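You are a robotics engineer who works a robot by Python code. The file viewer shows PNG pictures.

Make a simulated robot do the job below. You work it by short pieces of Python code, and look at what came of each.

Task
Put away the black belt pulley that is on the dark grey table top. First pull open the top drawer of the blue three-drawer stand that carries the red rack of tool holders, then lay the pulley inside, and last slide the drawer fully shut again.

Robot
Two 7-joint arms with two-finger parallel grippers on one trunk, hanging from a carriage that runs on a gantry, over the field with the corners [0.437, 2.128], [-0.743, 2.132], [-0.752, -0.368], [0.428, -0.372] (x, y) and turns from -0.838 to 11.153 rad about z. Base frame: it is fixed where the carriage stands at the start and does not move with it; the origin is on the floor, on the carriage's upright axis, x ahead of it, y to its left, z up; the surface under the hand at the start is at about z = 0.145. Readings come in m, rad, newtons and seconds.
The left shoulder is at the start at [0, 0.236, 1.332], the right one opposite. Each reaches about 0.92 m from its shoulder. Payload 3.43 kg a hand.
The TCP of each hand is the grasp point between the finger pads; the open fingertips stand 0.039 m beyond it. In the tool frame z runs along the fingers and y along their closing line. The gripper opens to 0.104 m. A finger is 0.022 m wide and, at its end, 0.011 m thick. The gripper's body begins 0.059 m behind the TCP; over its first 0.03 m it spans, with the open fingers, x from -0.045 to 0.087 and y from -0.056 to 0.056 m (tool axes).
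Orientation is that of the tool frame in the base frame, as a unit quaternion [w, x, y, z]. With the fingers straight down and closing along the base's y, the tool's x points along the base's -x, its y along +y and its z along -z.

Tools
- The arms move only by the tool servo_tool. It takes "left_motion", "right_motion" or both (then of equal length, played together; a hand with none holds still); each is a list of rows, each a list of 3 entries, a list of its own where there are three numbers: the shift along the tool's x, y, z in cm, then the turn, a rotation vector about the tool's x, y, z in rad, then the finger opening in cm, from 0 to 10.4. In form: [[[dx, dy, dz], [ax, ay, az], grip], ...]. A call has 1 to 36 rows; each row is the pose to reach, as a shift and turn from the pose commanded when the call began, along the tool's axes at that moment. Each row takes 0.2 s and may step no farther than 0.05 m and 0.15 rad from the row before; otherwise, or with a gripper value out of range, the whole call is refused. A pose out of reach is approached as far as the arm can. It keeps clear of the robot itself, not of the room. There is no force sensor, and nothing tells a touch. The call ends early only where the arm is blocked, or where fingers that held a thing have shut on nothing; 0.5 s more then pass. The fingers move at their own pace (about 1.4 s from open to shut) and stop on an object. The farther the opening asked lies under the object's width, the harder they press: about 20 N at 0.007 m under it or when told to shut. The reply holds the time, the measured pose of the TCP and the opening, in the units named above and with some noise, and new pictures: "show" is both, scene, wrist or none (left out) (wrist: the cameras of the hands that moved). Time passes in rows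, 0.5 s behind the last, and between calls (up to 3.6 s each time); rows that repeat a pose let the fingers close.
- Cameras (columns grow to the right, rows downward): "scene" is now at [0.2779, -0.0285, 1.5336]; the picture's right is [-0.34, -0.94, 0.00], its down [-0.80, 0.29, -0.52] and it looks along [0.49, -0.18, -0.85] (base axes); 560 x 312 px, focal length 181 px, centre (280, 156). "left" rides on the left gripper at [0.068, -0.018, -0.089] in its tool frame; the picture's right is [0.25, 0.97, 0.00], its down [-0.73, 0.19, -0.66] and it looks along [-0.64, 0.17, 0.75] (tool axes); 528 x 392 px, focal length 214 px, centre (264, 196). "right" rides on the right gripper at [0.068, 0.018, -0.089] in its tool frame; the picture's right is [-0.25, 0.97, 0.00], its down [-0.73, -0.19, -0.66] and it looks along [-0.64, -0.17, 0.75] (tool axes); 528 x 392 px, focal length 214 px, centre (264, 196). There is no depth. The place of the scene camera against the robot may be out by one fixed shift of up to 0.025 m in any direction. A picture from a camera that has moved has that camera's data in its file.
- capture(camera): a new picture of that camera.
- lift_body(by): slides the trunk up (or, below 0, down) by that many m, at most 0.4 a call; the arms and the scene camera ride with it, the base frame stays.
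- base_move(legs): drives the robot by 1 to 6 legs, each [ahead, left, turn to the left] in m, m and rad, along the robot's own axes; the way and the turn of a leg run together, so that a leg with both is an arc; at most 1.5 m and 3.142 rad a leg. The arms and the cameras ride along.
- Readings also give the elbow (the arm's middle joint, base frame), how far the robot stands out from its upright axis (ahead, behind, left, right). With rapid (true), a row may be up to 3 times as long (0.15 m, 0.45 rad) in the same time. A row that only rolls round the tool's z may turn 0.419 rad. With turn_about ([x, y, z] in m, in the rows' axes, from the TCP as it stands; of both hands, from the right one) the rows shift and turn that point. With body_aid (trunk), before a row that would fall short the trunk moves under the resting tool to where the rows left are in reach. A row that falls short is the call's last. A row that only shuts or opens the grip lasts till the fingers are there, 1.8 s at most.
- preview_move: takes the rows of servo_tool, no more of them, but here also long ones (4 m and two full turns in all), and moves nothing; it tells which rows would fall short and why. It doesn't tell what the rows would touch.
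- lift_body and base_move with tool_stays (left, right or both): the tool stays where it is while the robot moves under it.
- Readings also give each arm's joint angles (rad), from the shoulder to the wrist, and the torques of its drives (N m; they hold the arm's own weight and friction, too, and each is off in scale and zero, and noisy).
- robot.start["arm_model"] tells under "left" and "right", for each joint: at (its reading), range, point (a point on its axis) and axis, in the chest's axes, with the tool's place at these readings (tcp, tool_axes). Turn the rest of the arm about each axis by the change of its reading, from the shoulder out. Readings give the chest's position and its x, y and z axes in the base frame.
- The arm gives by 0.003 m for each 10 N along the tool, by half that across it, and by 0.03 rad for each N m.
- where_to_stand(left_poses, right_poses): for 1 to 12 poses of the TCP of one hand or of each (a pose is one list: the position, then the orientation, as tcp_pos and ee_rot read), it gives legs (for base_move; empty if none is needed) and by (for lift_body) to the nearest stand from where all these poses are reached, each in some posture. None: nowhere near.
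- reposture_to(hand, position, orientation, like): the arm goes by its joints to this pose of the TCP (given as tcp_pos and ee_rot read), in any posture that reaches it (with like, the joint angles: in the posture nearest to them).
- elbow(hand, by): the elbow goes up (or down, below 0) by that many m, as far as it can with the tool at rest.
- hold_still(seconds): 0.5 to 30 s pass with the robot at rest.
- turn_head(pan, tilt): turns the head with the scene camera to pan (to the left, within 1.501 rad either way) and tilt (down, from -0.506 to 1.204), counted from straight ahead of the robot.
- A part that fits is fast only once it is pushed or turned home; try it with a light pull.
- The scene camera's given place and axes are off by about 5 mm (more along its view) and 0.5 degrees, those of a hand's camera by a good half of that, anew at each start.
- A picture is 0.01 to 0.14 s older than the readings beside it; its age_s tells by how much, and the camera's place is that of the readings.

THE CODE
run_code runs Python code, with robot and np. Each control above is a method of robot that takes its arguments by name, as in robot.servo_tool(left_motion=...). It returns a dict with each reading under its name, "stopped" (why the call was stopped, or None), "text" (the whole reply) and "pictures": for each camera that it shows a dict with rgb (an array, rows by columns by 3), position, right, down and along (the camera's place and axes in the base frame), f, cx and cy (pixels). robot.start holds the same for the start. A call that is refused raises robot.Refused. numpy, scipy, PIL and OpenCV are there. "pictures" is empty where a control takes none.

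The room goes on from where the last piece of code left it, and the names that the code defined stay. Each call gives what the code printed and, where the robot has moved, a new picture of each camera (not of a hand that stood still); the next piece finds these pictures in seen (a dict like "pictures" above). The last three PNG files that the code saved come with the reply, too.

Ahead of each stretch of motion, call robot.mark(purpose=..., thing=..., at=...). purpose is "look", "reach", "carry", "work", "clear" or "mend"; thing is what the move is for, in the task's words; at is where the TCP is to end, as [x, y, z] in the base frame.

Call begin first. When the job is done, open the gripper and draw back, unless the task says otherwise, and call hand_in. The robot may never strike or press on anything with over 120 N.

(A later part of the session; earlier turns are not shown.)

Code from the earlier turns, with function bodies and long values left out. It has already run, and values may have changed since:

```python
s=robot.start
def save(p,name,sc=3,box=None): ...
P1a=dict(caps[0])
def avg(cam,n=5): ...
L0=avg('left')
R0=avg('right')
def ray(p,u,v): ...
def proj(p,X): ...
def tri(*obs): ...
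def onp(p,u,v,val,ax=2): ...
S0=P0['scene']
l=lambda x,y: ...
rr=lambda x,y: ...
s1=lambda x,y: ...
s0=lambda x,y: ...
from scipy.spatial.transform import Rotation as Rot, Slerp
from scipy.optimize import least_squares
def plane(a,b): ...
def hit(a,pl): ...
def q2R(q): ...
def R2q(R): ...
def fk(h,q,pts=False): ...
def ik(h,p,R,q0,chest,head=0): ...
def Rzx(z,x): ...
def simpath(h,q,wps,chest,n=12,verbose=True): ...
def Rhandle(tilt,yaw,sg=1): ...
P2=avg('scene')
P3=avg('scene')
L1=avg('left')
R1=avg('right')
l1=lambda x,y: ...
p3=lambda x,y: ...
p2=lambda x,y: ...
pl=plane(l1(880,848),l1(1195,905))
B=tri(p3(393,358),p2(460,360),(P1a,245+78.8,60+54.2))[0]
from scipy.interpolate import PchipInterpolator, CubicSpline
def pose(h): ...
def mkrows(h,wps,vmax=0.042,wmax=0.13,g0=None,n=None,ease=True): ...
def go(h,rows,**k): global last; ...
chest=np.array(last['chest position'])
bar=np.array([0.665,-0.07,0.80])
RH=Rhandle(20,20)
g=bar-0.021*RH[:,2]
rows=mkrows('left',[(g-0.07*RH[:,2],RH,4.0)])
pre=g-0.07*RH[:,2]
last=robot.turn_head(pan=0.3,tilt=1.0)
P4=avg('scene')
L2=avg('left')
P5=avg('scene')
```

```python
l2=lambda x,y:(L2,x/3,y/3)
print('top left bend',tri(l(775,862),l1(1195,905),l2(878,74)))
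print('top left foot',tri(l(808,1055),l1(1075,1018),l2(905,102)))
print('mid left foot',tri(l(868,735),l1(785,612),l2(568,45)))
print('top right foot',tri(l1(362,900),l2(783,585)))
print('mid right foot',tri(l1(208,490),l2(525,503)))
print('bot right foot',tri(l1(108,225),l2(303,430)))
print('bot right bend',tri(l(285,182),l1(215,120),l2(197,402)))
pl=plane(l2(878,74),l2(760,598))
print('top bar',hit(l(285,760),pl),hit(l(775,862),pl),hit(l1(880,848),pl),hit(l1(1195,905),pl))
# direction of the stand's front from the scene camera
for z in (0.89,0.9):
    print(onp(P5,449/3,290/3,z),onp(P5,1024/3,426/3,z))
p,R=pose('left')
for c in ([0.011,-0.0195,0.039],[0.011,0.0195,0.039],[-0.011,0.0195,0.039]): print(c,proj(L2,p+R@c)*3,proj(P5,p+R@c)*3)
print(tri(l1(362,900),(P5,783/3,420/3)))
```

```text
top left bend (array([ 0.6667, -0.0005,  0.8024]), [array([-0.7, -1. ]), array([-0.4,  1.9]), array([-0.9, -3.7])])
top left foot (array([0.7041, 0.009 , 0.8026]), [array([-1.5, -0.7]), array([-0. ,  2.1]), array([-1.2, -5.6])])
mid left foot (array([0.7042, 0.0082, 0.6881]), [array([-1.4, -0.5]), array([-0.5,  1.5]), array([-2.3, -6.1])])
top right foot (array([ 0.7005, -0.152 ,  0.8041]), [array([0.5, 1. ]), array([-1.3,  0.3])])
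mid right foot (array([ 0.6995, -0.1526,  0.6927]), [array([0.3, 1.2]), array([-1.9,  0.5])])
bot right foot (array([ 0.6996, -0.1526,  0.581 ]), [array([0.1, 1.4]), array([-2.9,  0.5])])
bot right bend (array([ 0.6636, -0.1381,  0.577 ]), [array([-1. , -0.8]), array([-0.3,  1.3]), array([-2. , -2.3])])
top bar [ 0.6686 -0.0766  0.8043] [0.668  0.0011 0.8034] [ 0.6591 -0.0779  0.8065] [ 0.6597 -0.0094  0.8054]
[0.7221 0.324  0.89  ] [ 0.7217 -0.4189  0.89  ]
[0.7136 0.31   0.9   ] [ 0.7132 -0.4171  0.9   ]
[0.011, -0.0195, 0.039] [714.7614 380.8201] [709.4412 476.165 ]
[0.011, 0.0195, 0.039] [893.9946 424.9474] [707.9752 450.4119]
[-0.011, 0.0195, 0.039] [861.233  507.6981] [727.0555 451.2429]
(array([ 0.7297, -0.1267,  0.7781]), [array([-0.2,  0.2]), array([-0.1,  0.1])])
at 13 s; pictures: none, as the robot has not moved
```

```python
for p_ in (L0,L1,L2): p_['cam']='left'
for p_ in (R0,R1): p_['cam']='right'
S0=dict(S0)
for p_ in (S0,P1a,P2,P3,P4,P5): p_['cam']='scene'
s0=lambda x,y:(S0,190+x/8,100+y/8)
p5=lambda x,y:(P5,x/3,y/3)
OBS={
'tlb':[l(775,862),l1(1195,905),l2(878,74)],
'tlf':[l(808,1055),l1(1075,1018),l2(905,102),p5(668,391)],
'mlf':[l(868,735),l1(785,612),l2(568,45)],
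'blf':[l(917,508),l1(593,342)],
'blb':[l(885,328),l1(645,230)],
'trf':[l1(362,900),l2(783,585),rr(425,980),s1(432,272),s0(641,438),p5(784,421)],
'mrf':[l1(208,490),l2(525,503),rr(303,625),s1(614,350),s0(648,528),p5(789,470)],
'brf':[l1(108,225),l2(303,430),rr(205,358),s1(757,412),s0(655,600),p5(793,509)],
'brb':[l(285,182),l1(215,120),l2(197,402),rr(240,240),s1(838,490)],
'trb':[l2(760,598),rr(480,850),s1(522,350)],
'mrb':[l2(452,488),rr(345,500),s1(700,435)],
'sc':[s0(1098,210),(P1a,549/3,579/3),p5(1024,426),(P3,203/3,881/3)],
'tc':[(S0,1347/3,333/3),(P1a,255.5,116.2),(P2,732/3,451/3),(P3,718/3,380/3)],
'tc2':[p3(1080,785),p2(1045,775),(P1a,346.5,128)],
'bore':[p3(393,358),p2(460,360),(P1a,323.8,114.2)],
'yb1':[(S0,1090/3,506/3),(P2,693/3,752/3),(P3,669/3,713/3),p5(1137,701),(R0,165.5,169),(R1,249,166.5),(L1,47,13.5)],
'yb2':[(L0,1186/3,357/3),p5(451,490)],
'dot':[(S0,886/3,727/3),(P1a,774/3,917/3),p5(768,762),(R0,284,45.5)],
}
CI={'left':0,'right':1,'scene':2}
def corr(p,x):
    i=CI[p['cam']];A=np.c_[p['right'],p['down'],p['along']]
    A2=A@Rot.from_rotvec(x[6*i+3:6*i+6]).as_matrix()
    q=dict(p);q['position']=p['position']+A@x[6*i:6*i+3]+(x[18:21] if i==2 else 0)
    q['right'],q['down'],q['along']=A2.T;return q
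def bundle():
    keys=list(OBS);X0=np.concatenate([tri(*OBS[k])[0] for k in keys])
    sig=np.r_[[.003]*3,[.005]*3,[.003]*3,[.005]*3,[.005]*3,[.009]*3,[.014]*3]
    def f(x):
        r=[x[:21]/sig]
        for j,k in enumerate(keys):
            for p,u,v in OBS[k]: r.append((proj(corr(p,x),x[21+3*j:24+3*j])-[u,v])/0.5)
        return np.concatenate(r)
    res=least_squares(f,np.r_[np.zeros(21),X0],loss='soft_l1',x_scale=0.01)
    x=res.x;print(x[:18].reshape(3,6),x[18:21])
    PT={}
    for j,k in enumerate(keys):
        PT[k]=x[21+3*j:24+3*j];print(k,PT[k],[round(float(np.linalg.norm(proj(corr(p,x),PT[k])-[u,v])),1) for p,u,v in OBS[k]])
    return x[:21],PT
CX,PT=bundle()
def intool(P,u,v,p,R,ax,val):
    o,d=ray(corr(P,CX),u,v);o=R.T@(o-p);d=R.T@d;return o+d*(val-o[ax])/d[ax]
p,R=pose('left')
for uv in ((920,467),(886,541),(1003,752)): print('3.9',intool(L2,uv[0]/3,uv[1]/3,p,R,1,0.0195))
print(intool(L2,240,415/3,p,R,0,0.011),intool(L2,920/3,467/3,p,R,0,0.011))
p,R=np.array(s['left_tcp_pos']),q2R(s['left_ee_rot'])
for uv in ((1045,472),(1006,540),(1180,718),(1105,790)): print('open',intool(L0,uv[0]/3,uv[1]/3,p,R,1,0.052))
for uv in ((567,350),(420,570),(433,680)): print('open',intool(L0,uv[0]/3,uv[1]/3,p,R,1,-0.052))
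```

```text
[[-0.0047 -0.0008  0.0004 -0.0014 -0.0041  0.0064]
 [-0.0004  0.0002 -0.0032 -0.0035 -0.0021  0.0027]
 [ 0.0052 -0.0007  0.0025 -0.0014  0.0043  0.0059]] [-0.0037 -0.0075 -0.0127]
tlb [ 0.6705 -0.0021  0.7982] [1.5, 0.1, 0.1]
tlf [0.7078 0.0055 0.7993] [0.4, 0.5, 0.2, 0.4]
mlf [0.7074 0.0048 0.6841] [0.5, 0.2, 0.2]
blf [0.7085 0.0072 0.567 ] [0.1, 0.1]
blb [ 0.6663 -0.0077  0.573 ] [0.2, 0.2]
trf [ 0.7066 -0.1549  0.7985] [0.3, 0.1, 0.2, 0.1, 0.2, 0.6]
mrf [ 0.7061 -0.1546  0.684 ] [0.2, 0.2, 0.4, 0.5, 0.2, 0.6]
brf [ 0.707  -0.154   0.5691] [0.7, 0.5, 0.7, 0.8, 0.5, 1.2]
brb [ 0.6669 -0.1411  0.5681] [0.9, 0.4, 0.3, 0.5, 0.2]
trb [ 0.6628 -0.1448  0.8011] [0.4, 0.6, 1.0]
mrb [ 0.6654 -0.1422  0.6837] [0.1, 0.2, 0.3]
sc [ 0.7022 -0.4303  0.8916] [0.2, 0.9, 1.0, 0.1]
tc [ 0.6354 -1.1894  0.7823] [0.1, 0.3, 0.0, 0.2]
tc2 [-0.0159 -1.1735  0.7939] [0.2, 0.1, 0.3]
bore [ 0.1449 -1.2906  0.8075] [0.3, 0.2, 0.4]
yb1 [ 0.5814 -0.7189  0.4972] [0.3, 0.8, 0.1, 0.4, 2.5, 1.4, 0.2]
yb2 [0.5981 0.4907 0.476 ] [0.1, 0.2]
dot [ 0.3657 -0.1893  0.1564] [0.2, 0.1, 0.2, 0.1]
3.9 [0.0076 0.0195 0.0278]
3.9 [-0.0127  0.0195  0.0288]
3.9 [ 0.0076  0.0195 -0.0406]
[ 0.011  -0.0221  0.0236] [0.011  0.0171 0.0212]
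open [0.0067 0.052  0.0405]
open [-0.0129  0.052   0.0401]
open [ 0.0058  0.052  -0.028 ]
open [-0.0142  0.052  -0.028 ]
open [ 0.0123 -0.052   0.0323]
open [ 0.0111 -0.052  -0.0307]
open [-0.0069 -0.052  -0.032 ]
at 13 s; pictures: none, as the robot has not moved
```

```python
bar=np.array([0.666,-0.074,0.7995])
gH=bar-0.002*RH[:,2]
robot.mark(purpose="reach",thing="handle of the top drawer",at=gH.tolist())
rows=mkrows('left',[(gH,RH,3.3)],vmax=0.025)
go('left',rows)
L3=avg('left',3)
save(L3,'a.png',3)
c=corr(L3,CX)
print([proj(c,PT[k])*3 for k in ('tlb','trb')],proj(c,bar)*3)
```

```text
stopped: None
  t 15.0
  left_tcp_pos [0.6647, -0.0735, 0.7996]
  left_ee_rot [0.3, 0.5, 0.642, 0.499]
  left_grip_width 0.0321
  left_joint angles [-0.052, -0.19, 0.525, 1.368, 2.232, 0.717, 2.032]
  left_joint torques [0.43, 10.65, 14.76, 11.3, -0.48, -0.55, 0.12]
  left_elbow [0.098, -0.1287, 0.8572]
  chest position [0.0401, -0.3614, 1.1561]
Traceback (most recent call last):
  File "code16", line 9, in <module>
    c=corr(L3,CX)
  File "code15", line 30, in corr
    i=CI[p['cam']];A=np.c_[p['right'],p['down'],p['along']]
         ~^^^^^^^
KeyError: 'cam'
at 15 s; pictures: scene, left, a.png
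```

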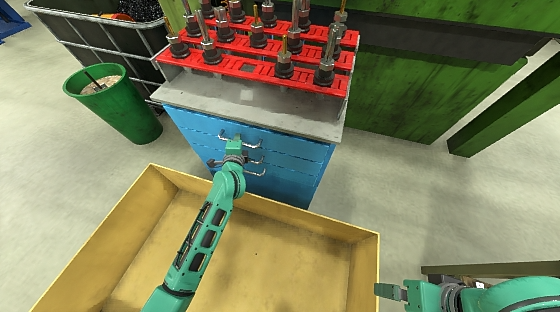

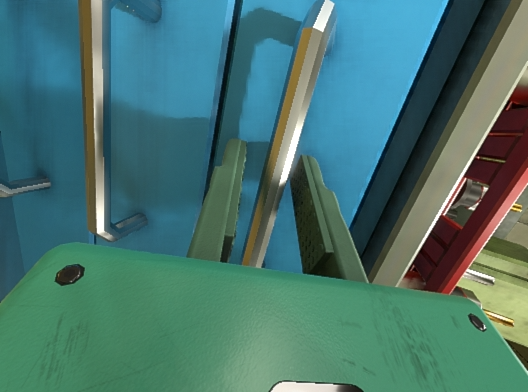

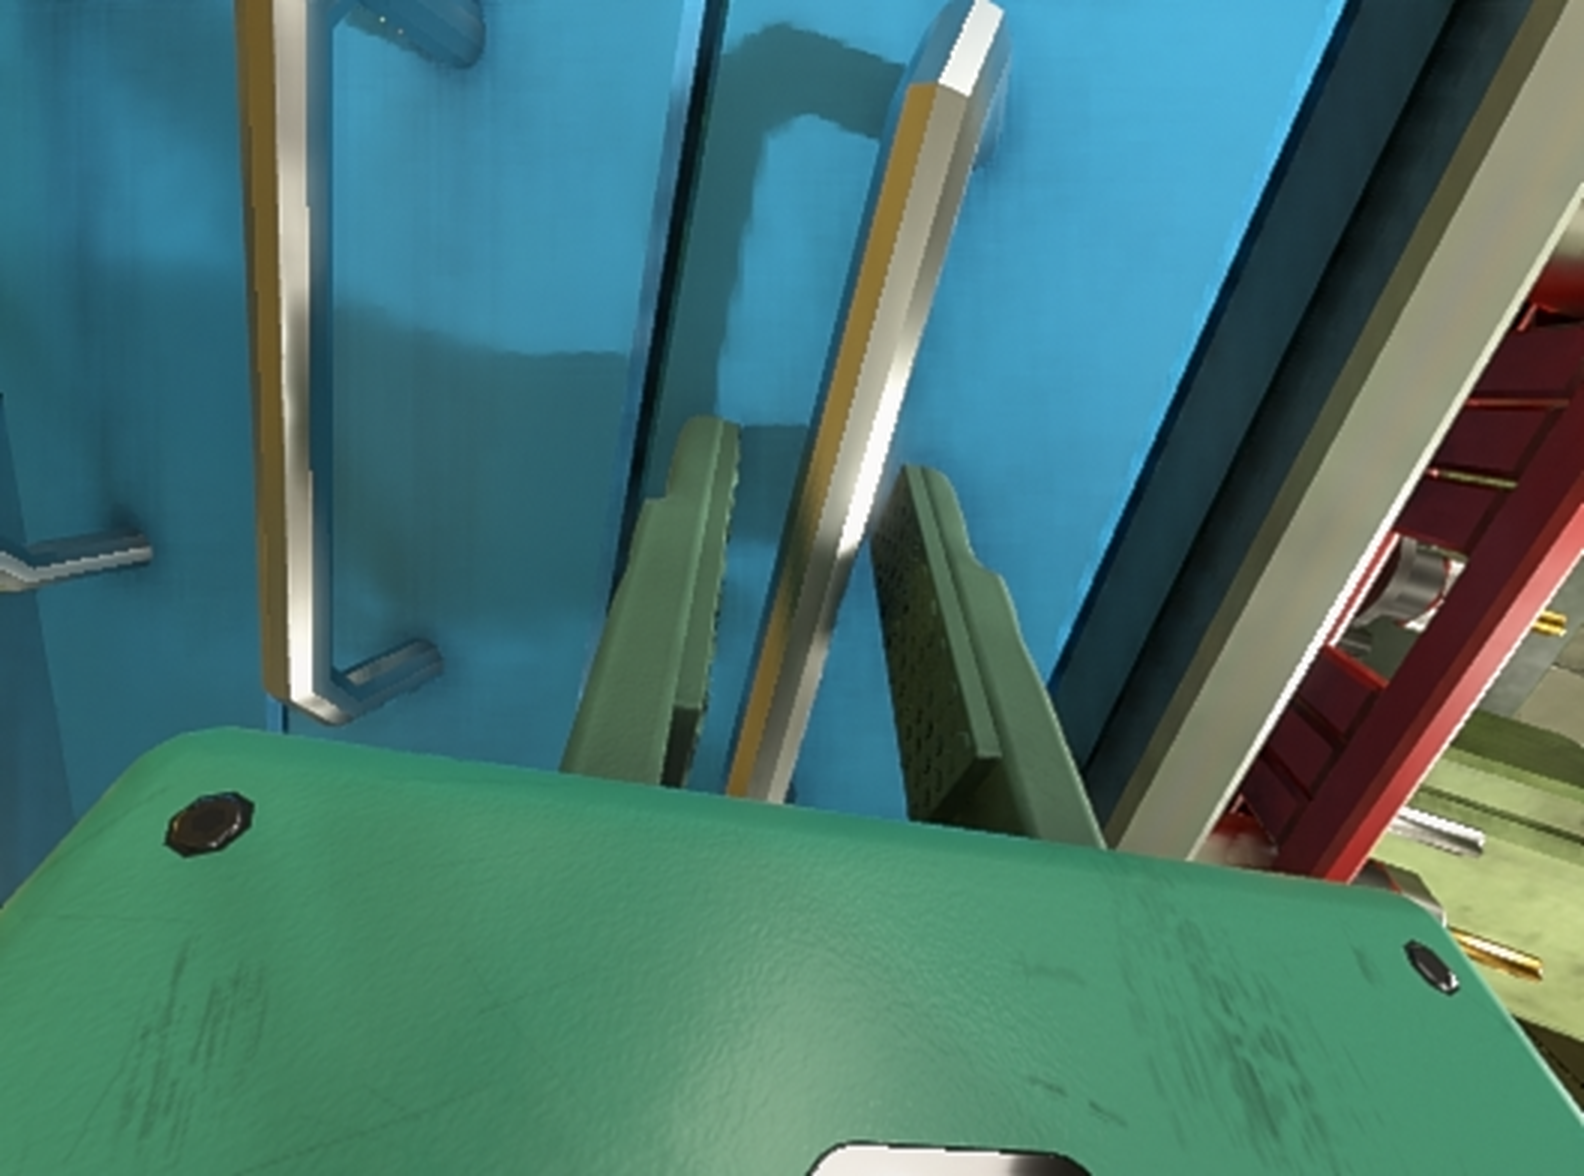

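```python
def avg(cam,n=4):
    caps=[robot.capture(camera=cam)['pictures'][cam] for i in range(n)]
    p=dict(caps[-1]); p['rgb']=np.mean([c['rgb'] for c in caps],axis=0); p['cam']=cam; return p
L3['cam']='left'
OUT=np.array([-1,0.004,0])
robot.mark(purpose="work",thing="top drawer of the blue three-drawer stand",at=(gH+0.23*OUT).tolist())
go('left',[[[0,0,0],[0,0,0],0.0]])
pShut,RShut=pose('left')
L4=avg('left');P6=avg('scene')
if 0.006<last['left_grip_width']<0.018:
    rows=mkrows('left',[(pShut+0.23*OUT,RShut,0)],vmax=0.022,g0=0)
    pv=robot.preview_move(left_motion=rows)['text'];print(pv)
    if 'every row' in pv: go('left',rows)
P7=avg('scene');L5=avg('left')
save(P7,'a.png',3);save(L5,'b.png',2)
```

```text
stopped: None
  t 15.7
  left_tcp_pos [0.6648, -0.0735, 0.7999]
  left_ee_rot [0.3, 0.5, 0.641, 0.499]
  left_grip_width 0.0141
  left_joint angles [-0.052, -0.19, 0.527, 1.368, 2.232, 0.717, 2.03]
  left_joint torques [0.42, 11.87, 14.82, 10.31, -0.51, -0.43, 0.23]
  left_elbow [0.098, -0.1287, 0.8572]
  chest position [0.0402, -0.3614, 1.1561]
every row is in reach
stopped: None
  t 18.5
  left_tcp_pos [0.435, -0.0718, 0.8002]
  left_ee_rot [0.3, 0.499, 0.641, 0.5]
  left_grip_width 0.0141
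  left_joint angles [-0.105, -0.93, 0.454, 2.07, 2.065, 0.672, 2.255]
  left_joint torques [0.27, -1.83, 8.14, 11.87, -0.52, -0.3, 0.0]
  left_elbow [-0.1305, -0.1101, 0.8982]
  chest position [0.0415, -0.3611, 1.1574]
at 19 s; pictures: scene, left, a.png, b.png
```

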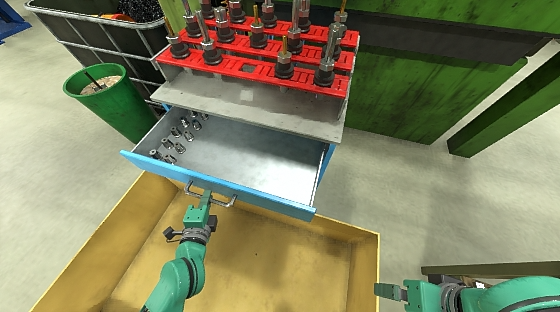

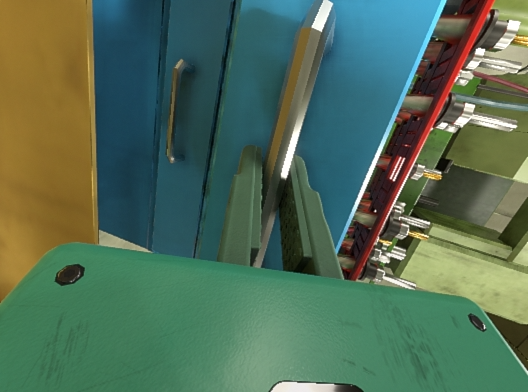

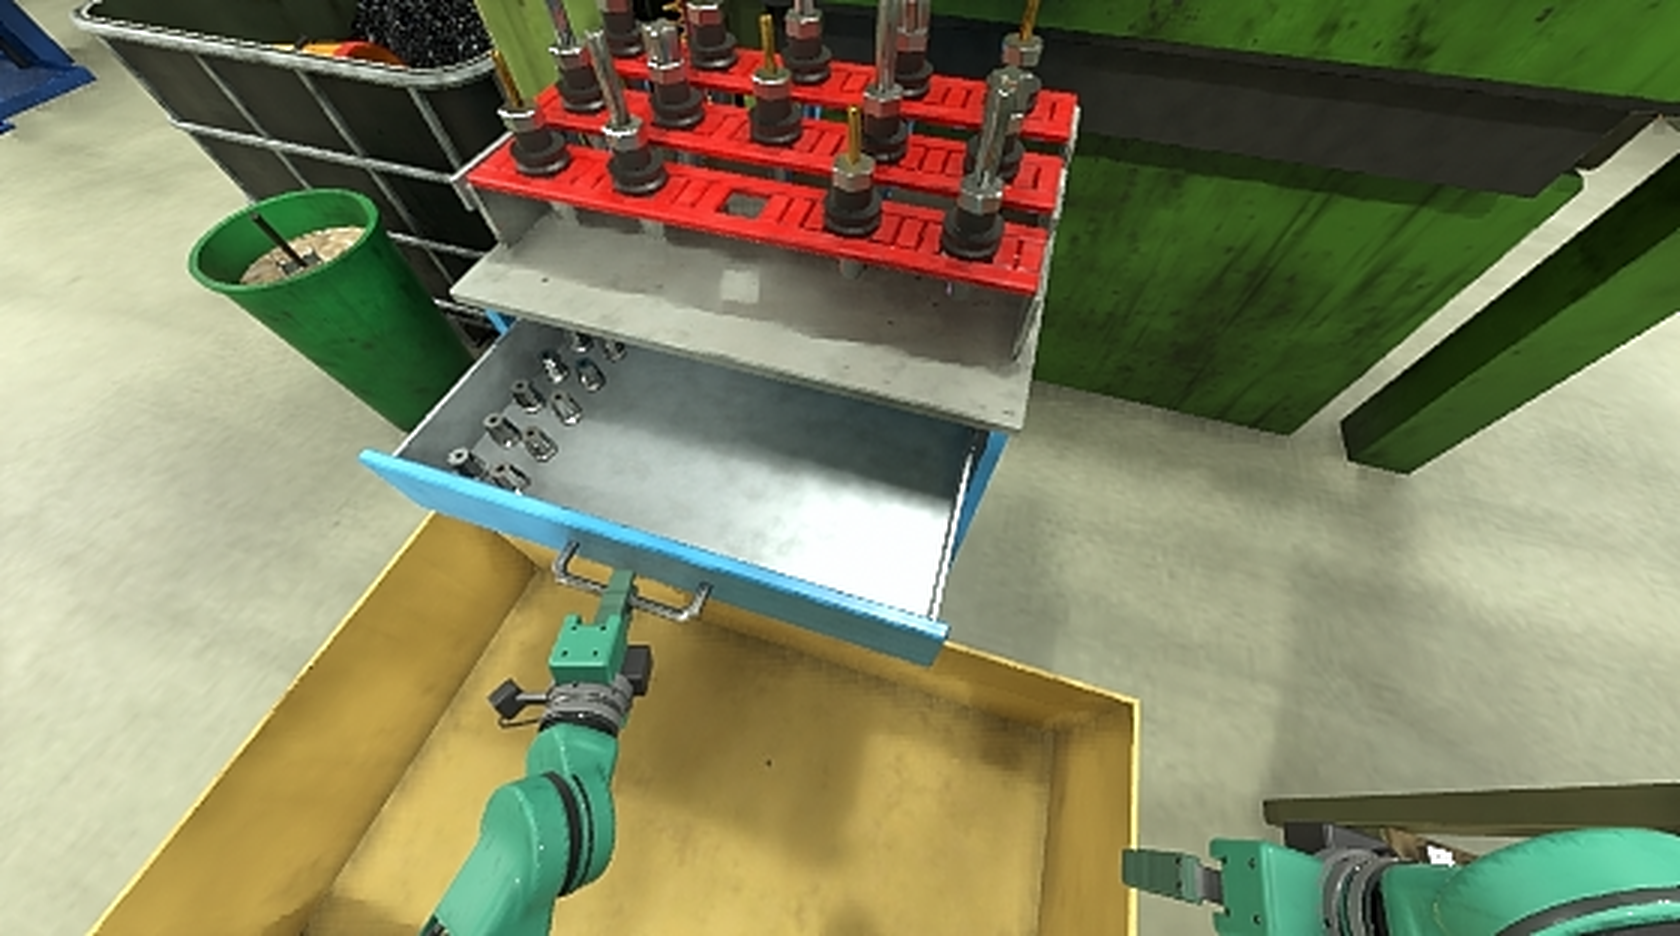

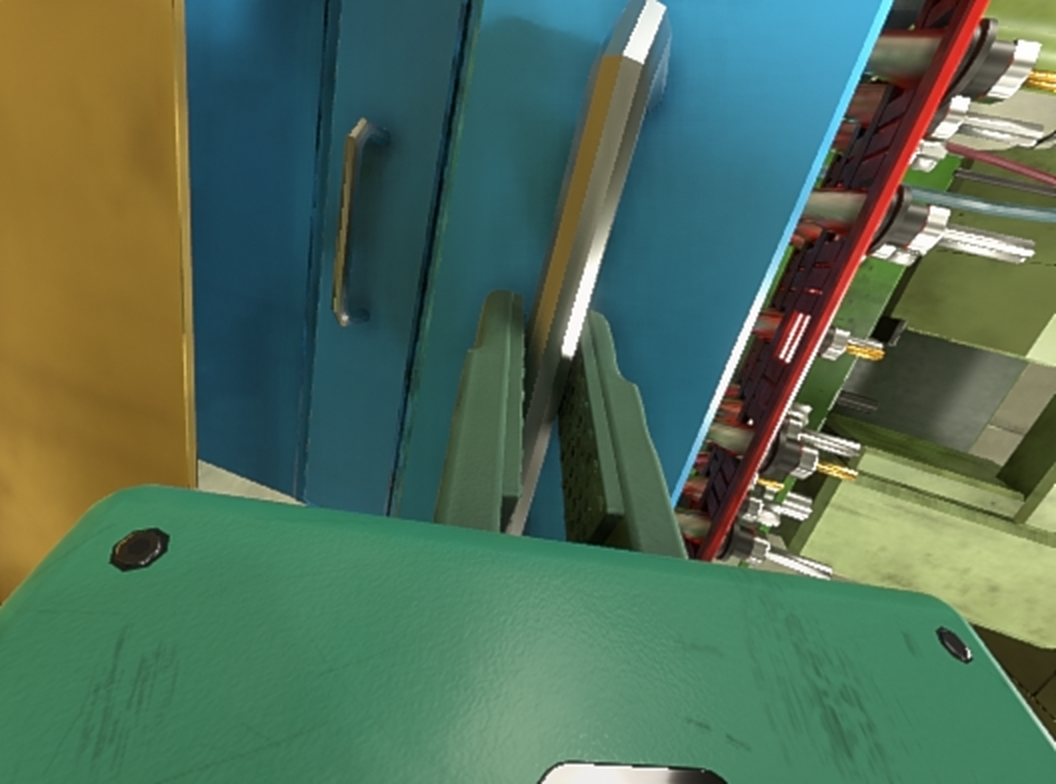

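```python
c=corr(P7,CX)
print('front top outer',onp(c,360/3,459/3,0.477,0),onp(c,946/3,638/3,0.477,0),'bottom',onp(c,931/3,667/3,0.477,0))
print('front top inner',onp(c,368/3,449/3,0.856),onp(c,949/3,624/3,0.856))
print('side wall top',onp(c,935/3,618/3,0.84),onp(c,978/3,435/3,0.84),onp(c,395/3,455/3,0.84),onp(c,518/3,322/3,0.84))
print('stand top edge',onp(c,449/3,290/3,0.8916),onp(c,1024/3,426/3,0.8916))
save(P7,'a.png',6,(110,90,350,230))
def Rdown(head,lean):
    h=np.radians(head);a=np.radians(lean);e=np.array([np.cos(h),np.sin(h),0])
    return Rzx(e*np.sin(a)-[0,0,np.cos(a)],-e)
chest=np.array(last['chest position'])
RP=Rdown(-80,15);pul=np.array([0.145,-1.291,0.795])
gP=pul-0.025*RP[:,2];preP=gP-0.10*RP[:,2]
RD=Rdown(70,15)
simpath('right',last['right_joint angles'],[([0.33,-0.98,0.94],Rdown(-45,12)),(preP,RP),(gP,RP),(preP,RP),([0.5,-0.85,0.96],Rdown(-10,15)),([0.59,-0.21,0.94],RD),([0.59,-0.21,0.79],RD)],chest)
rows=mkrows('right',[([0.28,-0.98,0.93],Rdown(-45,12),10.4),(preP,RP,10.4),(gP,RP,10.4)])
print(len(rows),robot.preview_move(right_motion=rows)['text'])
```

```text
front top outer [0.477  0.2234 0.874 ] [ 0.477  -0.3977  0.8605] bottom [ 0.477  -0.3997  0.7531]
front top inner [0.4962 0.2466 0.856 ] [ 0.4916 -0.3984  0.856 ]
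side wall top [ 0.4989 -0.3865  0.84  ] [ 0.7227 -0.3911  0.84  ] [0.504  0.2309 0.84  ] [0.7296 0.2272 0.84  ]
stand top edge [0.7127 0.2862 0.8916] [ 0.7074 -0.4307  0.8916]
    [ 0.94 -0.31  1.37  1.15  2.06  2.66  1.89] err 0.0000 elbow [ 0.11 -0.69  0.96]
    [1.43 0.57 0.7  0.7  2.42 2.12 2.38] err 0.0000 elbow [ 0.08 -0.85  1.01]
    [1.43 0.67 0.47 0.62 2.59 1.8  2.55] err 0.0000 elbow [ 0.08 -0.86  1.  ]
    [1.43 0.57 0.7  0.7  2.42 2.12 2.39] err 0.0000 elbow [ 0.08 -0.85  1.01]
    [ 0.54 -0.1   1.29  1.02  2.19  2.58  1.77] err 0.0000 elbow [ 0.17 -0.67  0.97]
    [-0.56  0.66  0.74  0.57  2.54  2.18  1.76] err 0.0000 elbow [ 0.26 -0.46  1.04]
    [-0.56  0.57  0.54  0.61  2.73  1.82  1.92] err 0.0000 elbow [ 0.25 -0.46  0.98]
21 every row is in reach
at 19 s; pictures: scene, a.png
```

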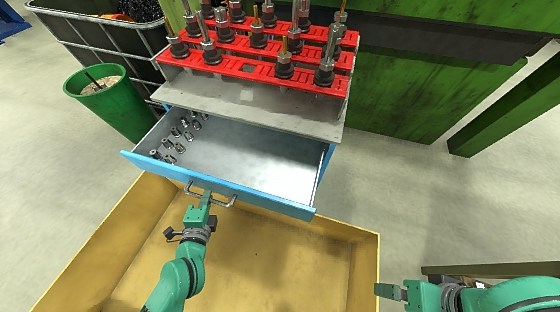

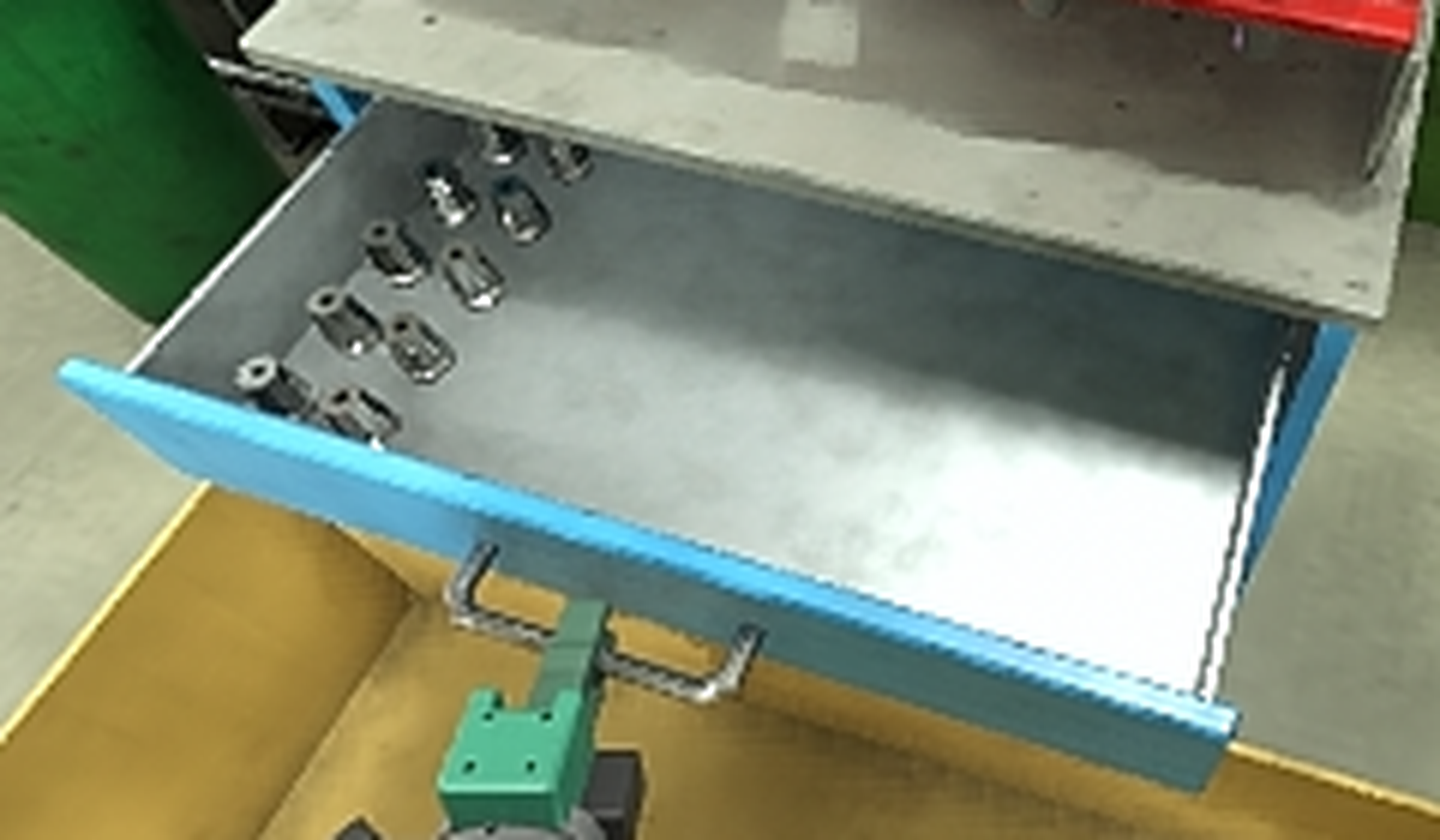

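```python
print('floor',onp(c,157.5,148.7,0.228,1),onp(c,170.8,134.7,0.228,1))
robot.mark(purpose="reach",thing="black belt pulley",at=preP.tolist())
last=robot.turn_head(pan=-1.35,tilt=0.8)
go('right',mkrows('right',[([0.30,-0.9,0.925],Rdown(-38,11),10.4),([0.205,-1.14,0.945],Rdown(-68,15),10.4)]))
R2=avg('right')
if last['stopped'] is None:
    go('right',mkrows('right',[(preP,RP,10.4)]))
R3=avg('right');P8=avg('scene');poseR3=pose('right')
print(last['left_tcp_pos'])
save(R2,'a.png',3);save(R3,'b.png',3);save(P8,'c.png',8,(280,50,420,170))
```

```text
floor [0.5712 0.228  0.767 ] [0.6509 0.228  0.7596]
stopped: None
  t 24.1
  right_tcp_pos [0.203, -1.1424, 0.9442]
  right_ee_rot [0.107, 0.556, 0.821, -0.071]
  right_grip_width 0.1042
  right_joint angles [1.295, 0.106, 1.084, 0.977, 2.215, 2.463, 2.098]
  right_joint torques [-0.18, 14.1, 22.04, 13.11, -0.13, -0.26, 0.03]
  right_elbow [0.0929, -0.7708, 0.9715]
  chest position [0.0409, -0.3607, 1.1573]
stopped: None
  t 25.6
  right_tcp_pos [0.1408, -1.2571, 0.9179]
  right_ee_rot [0.1, 0.636, 0.76, -0.087]
  right_grip_width 0.1042
  right_joint angles [1.424, 0.557, 0.691, 0.744, 2.403, 2.14, 2.374]
  right_joint torques [0.17, 18.89, 23.46, 13.97, -0.06, -0.33, 0.03]
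  right_elbow [0.0792, -0.8441, 1.0024]
  chest position [0.0409, -0.3607, 1.1573]
[0.4359, -0.0721, 0.801]
at 26 s; pictures: scene, right, a.png, b.png, c.png
```

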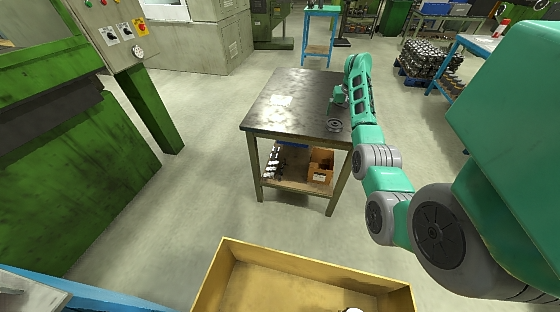

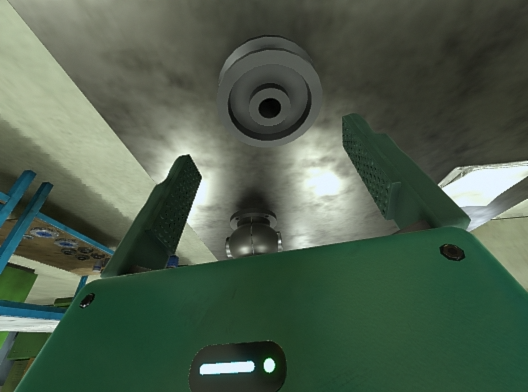

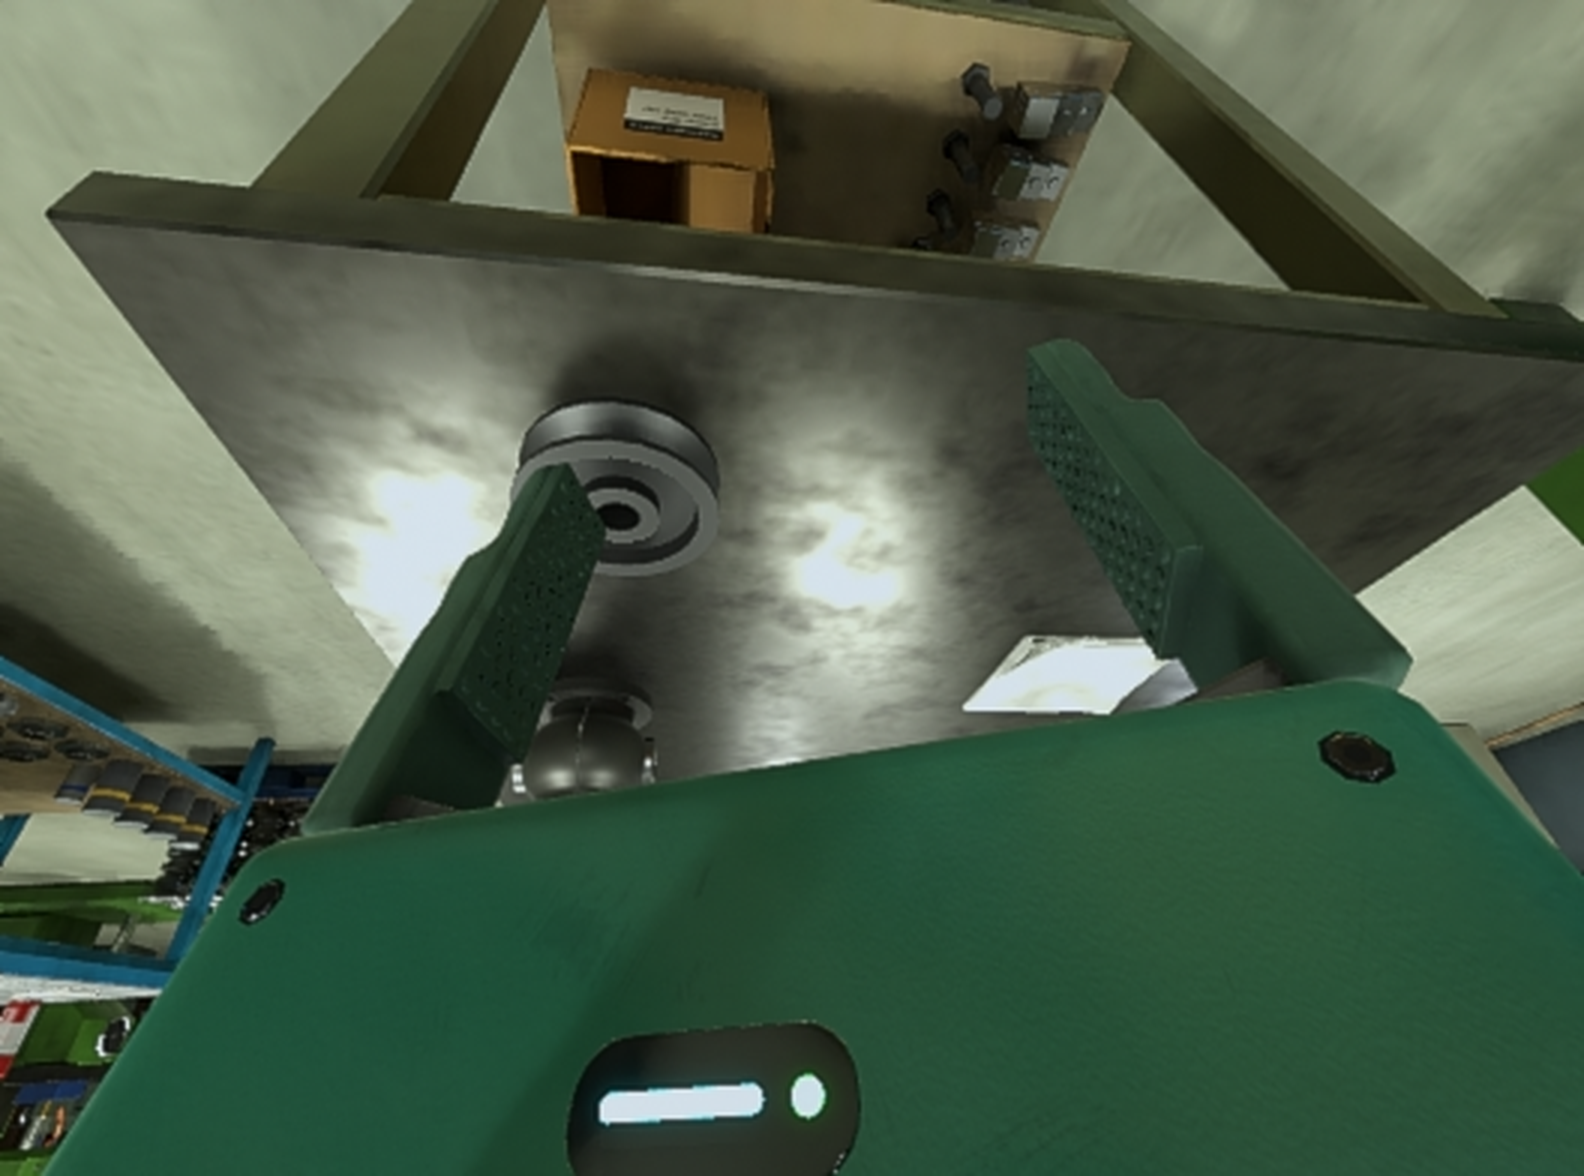

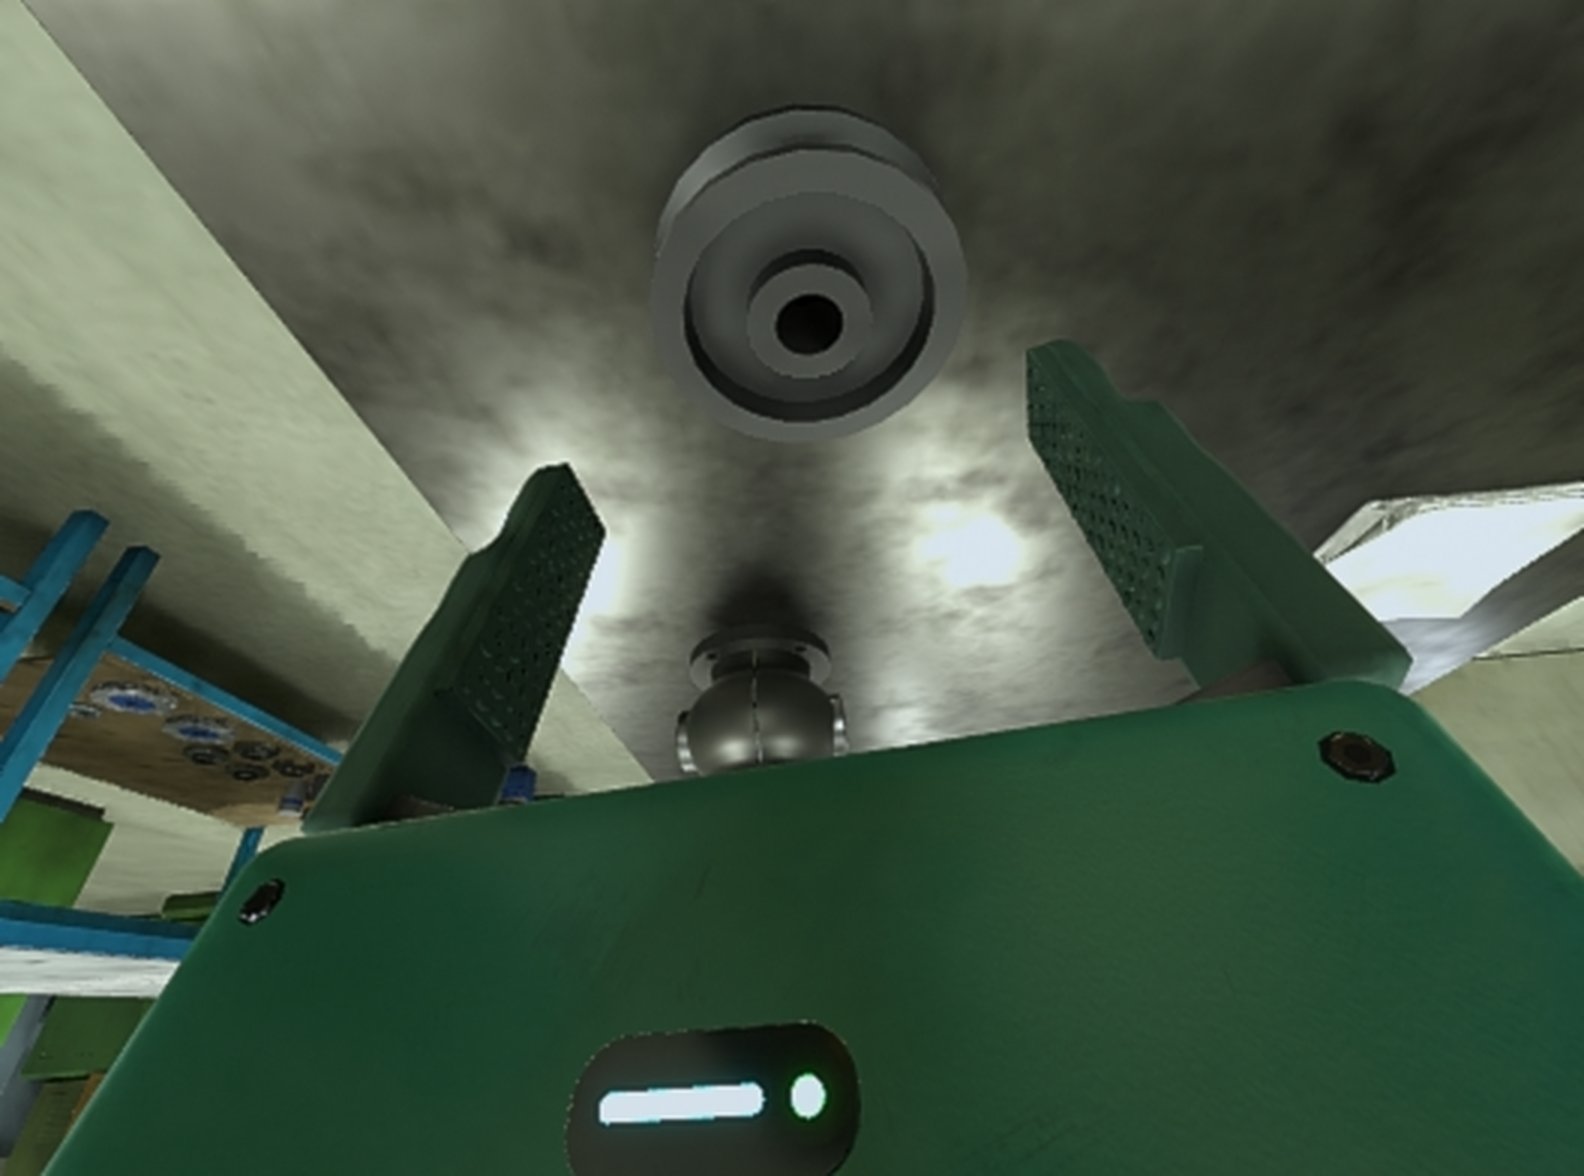

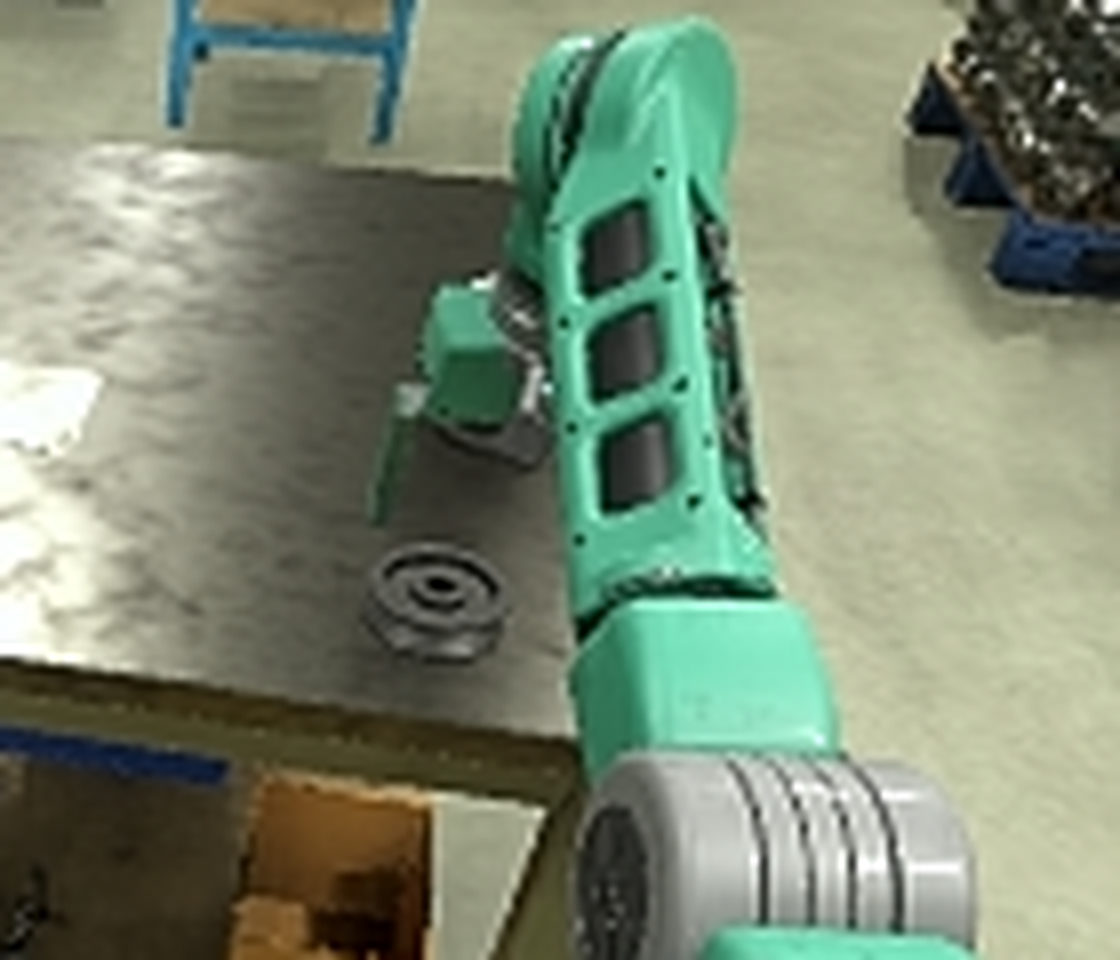

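```python
r2=lambda x,y:(R2,x/3,y/3)
r3=lambda x,y:(R3,x/3,y/3)
OBS['bore']+= [r2(619,516),r3(809,324),(P8,280+437/8,50+586/8)]
OBS['tc2']+=[r2(46,213)]
OBS['tlb']+=[(L3,945/3,92/3)]
OBS['mrf']+=[(L3,428/3,658/3)]
OBS['brf']+=[(L3,140/3,546/3)]
CX,PT=bundle()
top3=[(810,150),(652,295),(968,285),(805,442),(700,195),(925,185),(690,390),(925,385)]
top2=[(612,441),(719,512),(630,576),(535,458),(690,470),(690,562)]
bot3=[(810,105),(745,122),(885,128)]
bot2=[(610,398),(560,407),(670,413)]
for use in (CX,CX*0):
    c2,c3=corr(R2,use),corr(R3,use)
    def f(x):
        r=[]
        for c_,pts,z in ((c3,top3,x[3]),(c2,top2,x[3]),(c3,bot3,x[4]),(c2,bot2,x[4])):
            for u,v in pts: r.append(np.linalg.norm(onp(c_,u/3,v/3,z)[:2]-x[:2])-x[2])
        return r
    res=least_squares(f,[0.145,-1.29,0.045,0.81,0.78]);print('x y r ztop zbot',res.x,np.abs(res.fun).max())
    print('bore',tri((c2,619/3,516/3),(c3,809/3,324/3)))
p,R=poseR3
for uv in ((568,464),(606,530),(1027,351),(1028,436)): print(uv,intool(R3,uv[0]/3,uv[1]/3,p,R,2,0.039))
for uv in ((455,692),(522,758),(1178,550),(1158,655)): print(uv,intool(R3,uv[0]/3,uv[1]/3,p,R,2,-0.029))
```

```text
[[-0.0057  0.0004  0.0008  0.0024 -0.0026  0.0055]
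 [-0.0005 -0.0002 -0.0045 -0.0037 -0.0036  0.0028]
 [ 0.0053 -0.0006  0.0031 -0.0019  0.0031  0.0045]] [-0.0041 -0.009  -0.0115]
tlb [ 0.6706 -0.0024  0.7978] [1.6, 0.1, 0.5, 0.3]
tlf [0.7078 0.0051 0.7987] [0.4, 0.4, 0.2, 0.5]
mlf [0.707  0.0043 0.6836] [0.5, 0.2, 0.2]
blf [0.7076 0.0067 0.5665] [0.1, 0.1]
blb [ 0.6655 -0.0083  0.5726] [0.2, 0.2]
trf [ 0.7068 -0.1554  0.7981] [0.3, 0.1, 0.1, 0.1, 0.2, 0.6]
mrf [ 0.7062 -0.155   0.6835] [0.2, 0.2, 0.4, 0.5, 0.2, 0.7, 0.1]
brf [ 0.7067 -0.1543  0.5684] [0.7, 0.8, 0.7, 0.9, 0.5, 1.2, 0.2]
brb [ 0.6664 -0.1417  0.5684] [0.8, 0.3, 0.3, 0.5, 0.2]
trb [ 0.6629 -0.1455  0.8005] [0.4, 0.8, 1.0]
mrb [ 0.6652 -0.1428  0.6834] [0.1, 0.2, 0.3]
sc [ 0.7024 -0.431   0.8914] [0.2, 0.8, 1.0, 0.1]
tc [ 0.6375 -1.1921  0.7808] [0.2, 0.3, 0.1, 0.2]
tc2 [-0.0139 -1.1728  0.7957] [0.4, 0.2, 0.3, 0.1]
bore [ 0.1497 -1.2697  0.8254] [0.1, 0.2, 0.9, 0.4, 0.2, 0.4]
yb1 [ 0.5816 -0.7201  0.4967] [0.2, 0.9, 0.1, 0.5, 2.2, 1.1, 0.2]
yb2 [0.5956 0.4885 0.4778] [0.1, 0.2]
dot [ 0.365  -0.1903  0.1552] [0.1, 0.2, 0.1, 0.1]
x y r ztop zbot [ 0.1501 -1.2684  0.0433  0.8276  0.8027] 0.0015299090893648101
bore (array([ 0.1498, -1.2692,  0.8263]), [array([-0.2, -0.1]), array([0.3, 0.2])])
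x y r ztop zbot [ 0.1514 -1.2726  0.0436  0.8236  0.7988] 0.0015594817358847712
bore (array([ 0.1512, -1.2743,  0.8214]), [array([-0.5, -0.3]), array([0.8, 0.4])])
(568, 464) [ 0.0126 -0.0515  0.039 ]
(606, 530) [-0.007  -0.0514  0.039 ]
(1027, 351) [0.0124 0.0523 0.039 ]
(1028, 436) [-0.0074  0.0521  0.039 ]
(455, 692) [ 0.0126 -0.0508 -0.029 ]
(522, 758) [-0.0057 -0.0501 -0.029 ]
(1178, 550) [ 0.0137  0.0525 -0.029 ]
(1158, 655) [-0.006   0.0522 -0.029 ]
at 26 s; pictures: none, as the robot has not moved
```

```python
gP=np.array([0.1505,-1.271,0.82])-0.0245*RP[:,2]
robot.mark(purpose="reach",thing="black belt pulley",at=gP.tolist())
go('right',mkrows('right',[(gP-0.035*RP[:,2],RP,10.4),(gP,RP,10.4)],vmax=0.018))
R4=avg('right');poseR4=pose('right')
save(R4,'a.png',3)
print(gP,proj(corr(R4,CX),PT['bore'])*3)
```

```text
stopped: None
  t 27.2
  right_tcp_pos [0.1506, -1.2646, 0.8418]
  right_ee_rot [0.102, 0.637, 0.759, -0.082]
  right_grip_width 0.1042
  right_joint angles [1.415, 0.569, 0.545, 0.735, 2.522, 1.934, 2.499]
  right_joint torques [0.4, 18.89, 23.85, 14.59, -0.03, -0.32, 0.04]
  right_elbow [0.0809, -0.8409, 0.9831]
  chest position [0.0408, -0.3608, 1.1573]
[ 0.1494 -1.2648  0.8437] [790.0598 509.6182]
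at 27 s; pictures: scene, right, a.png
```

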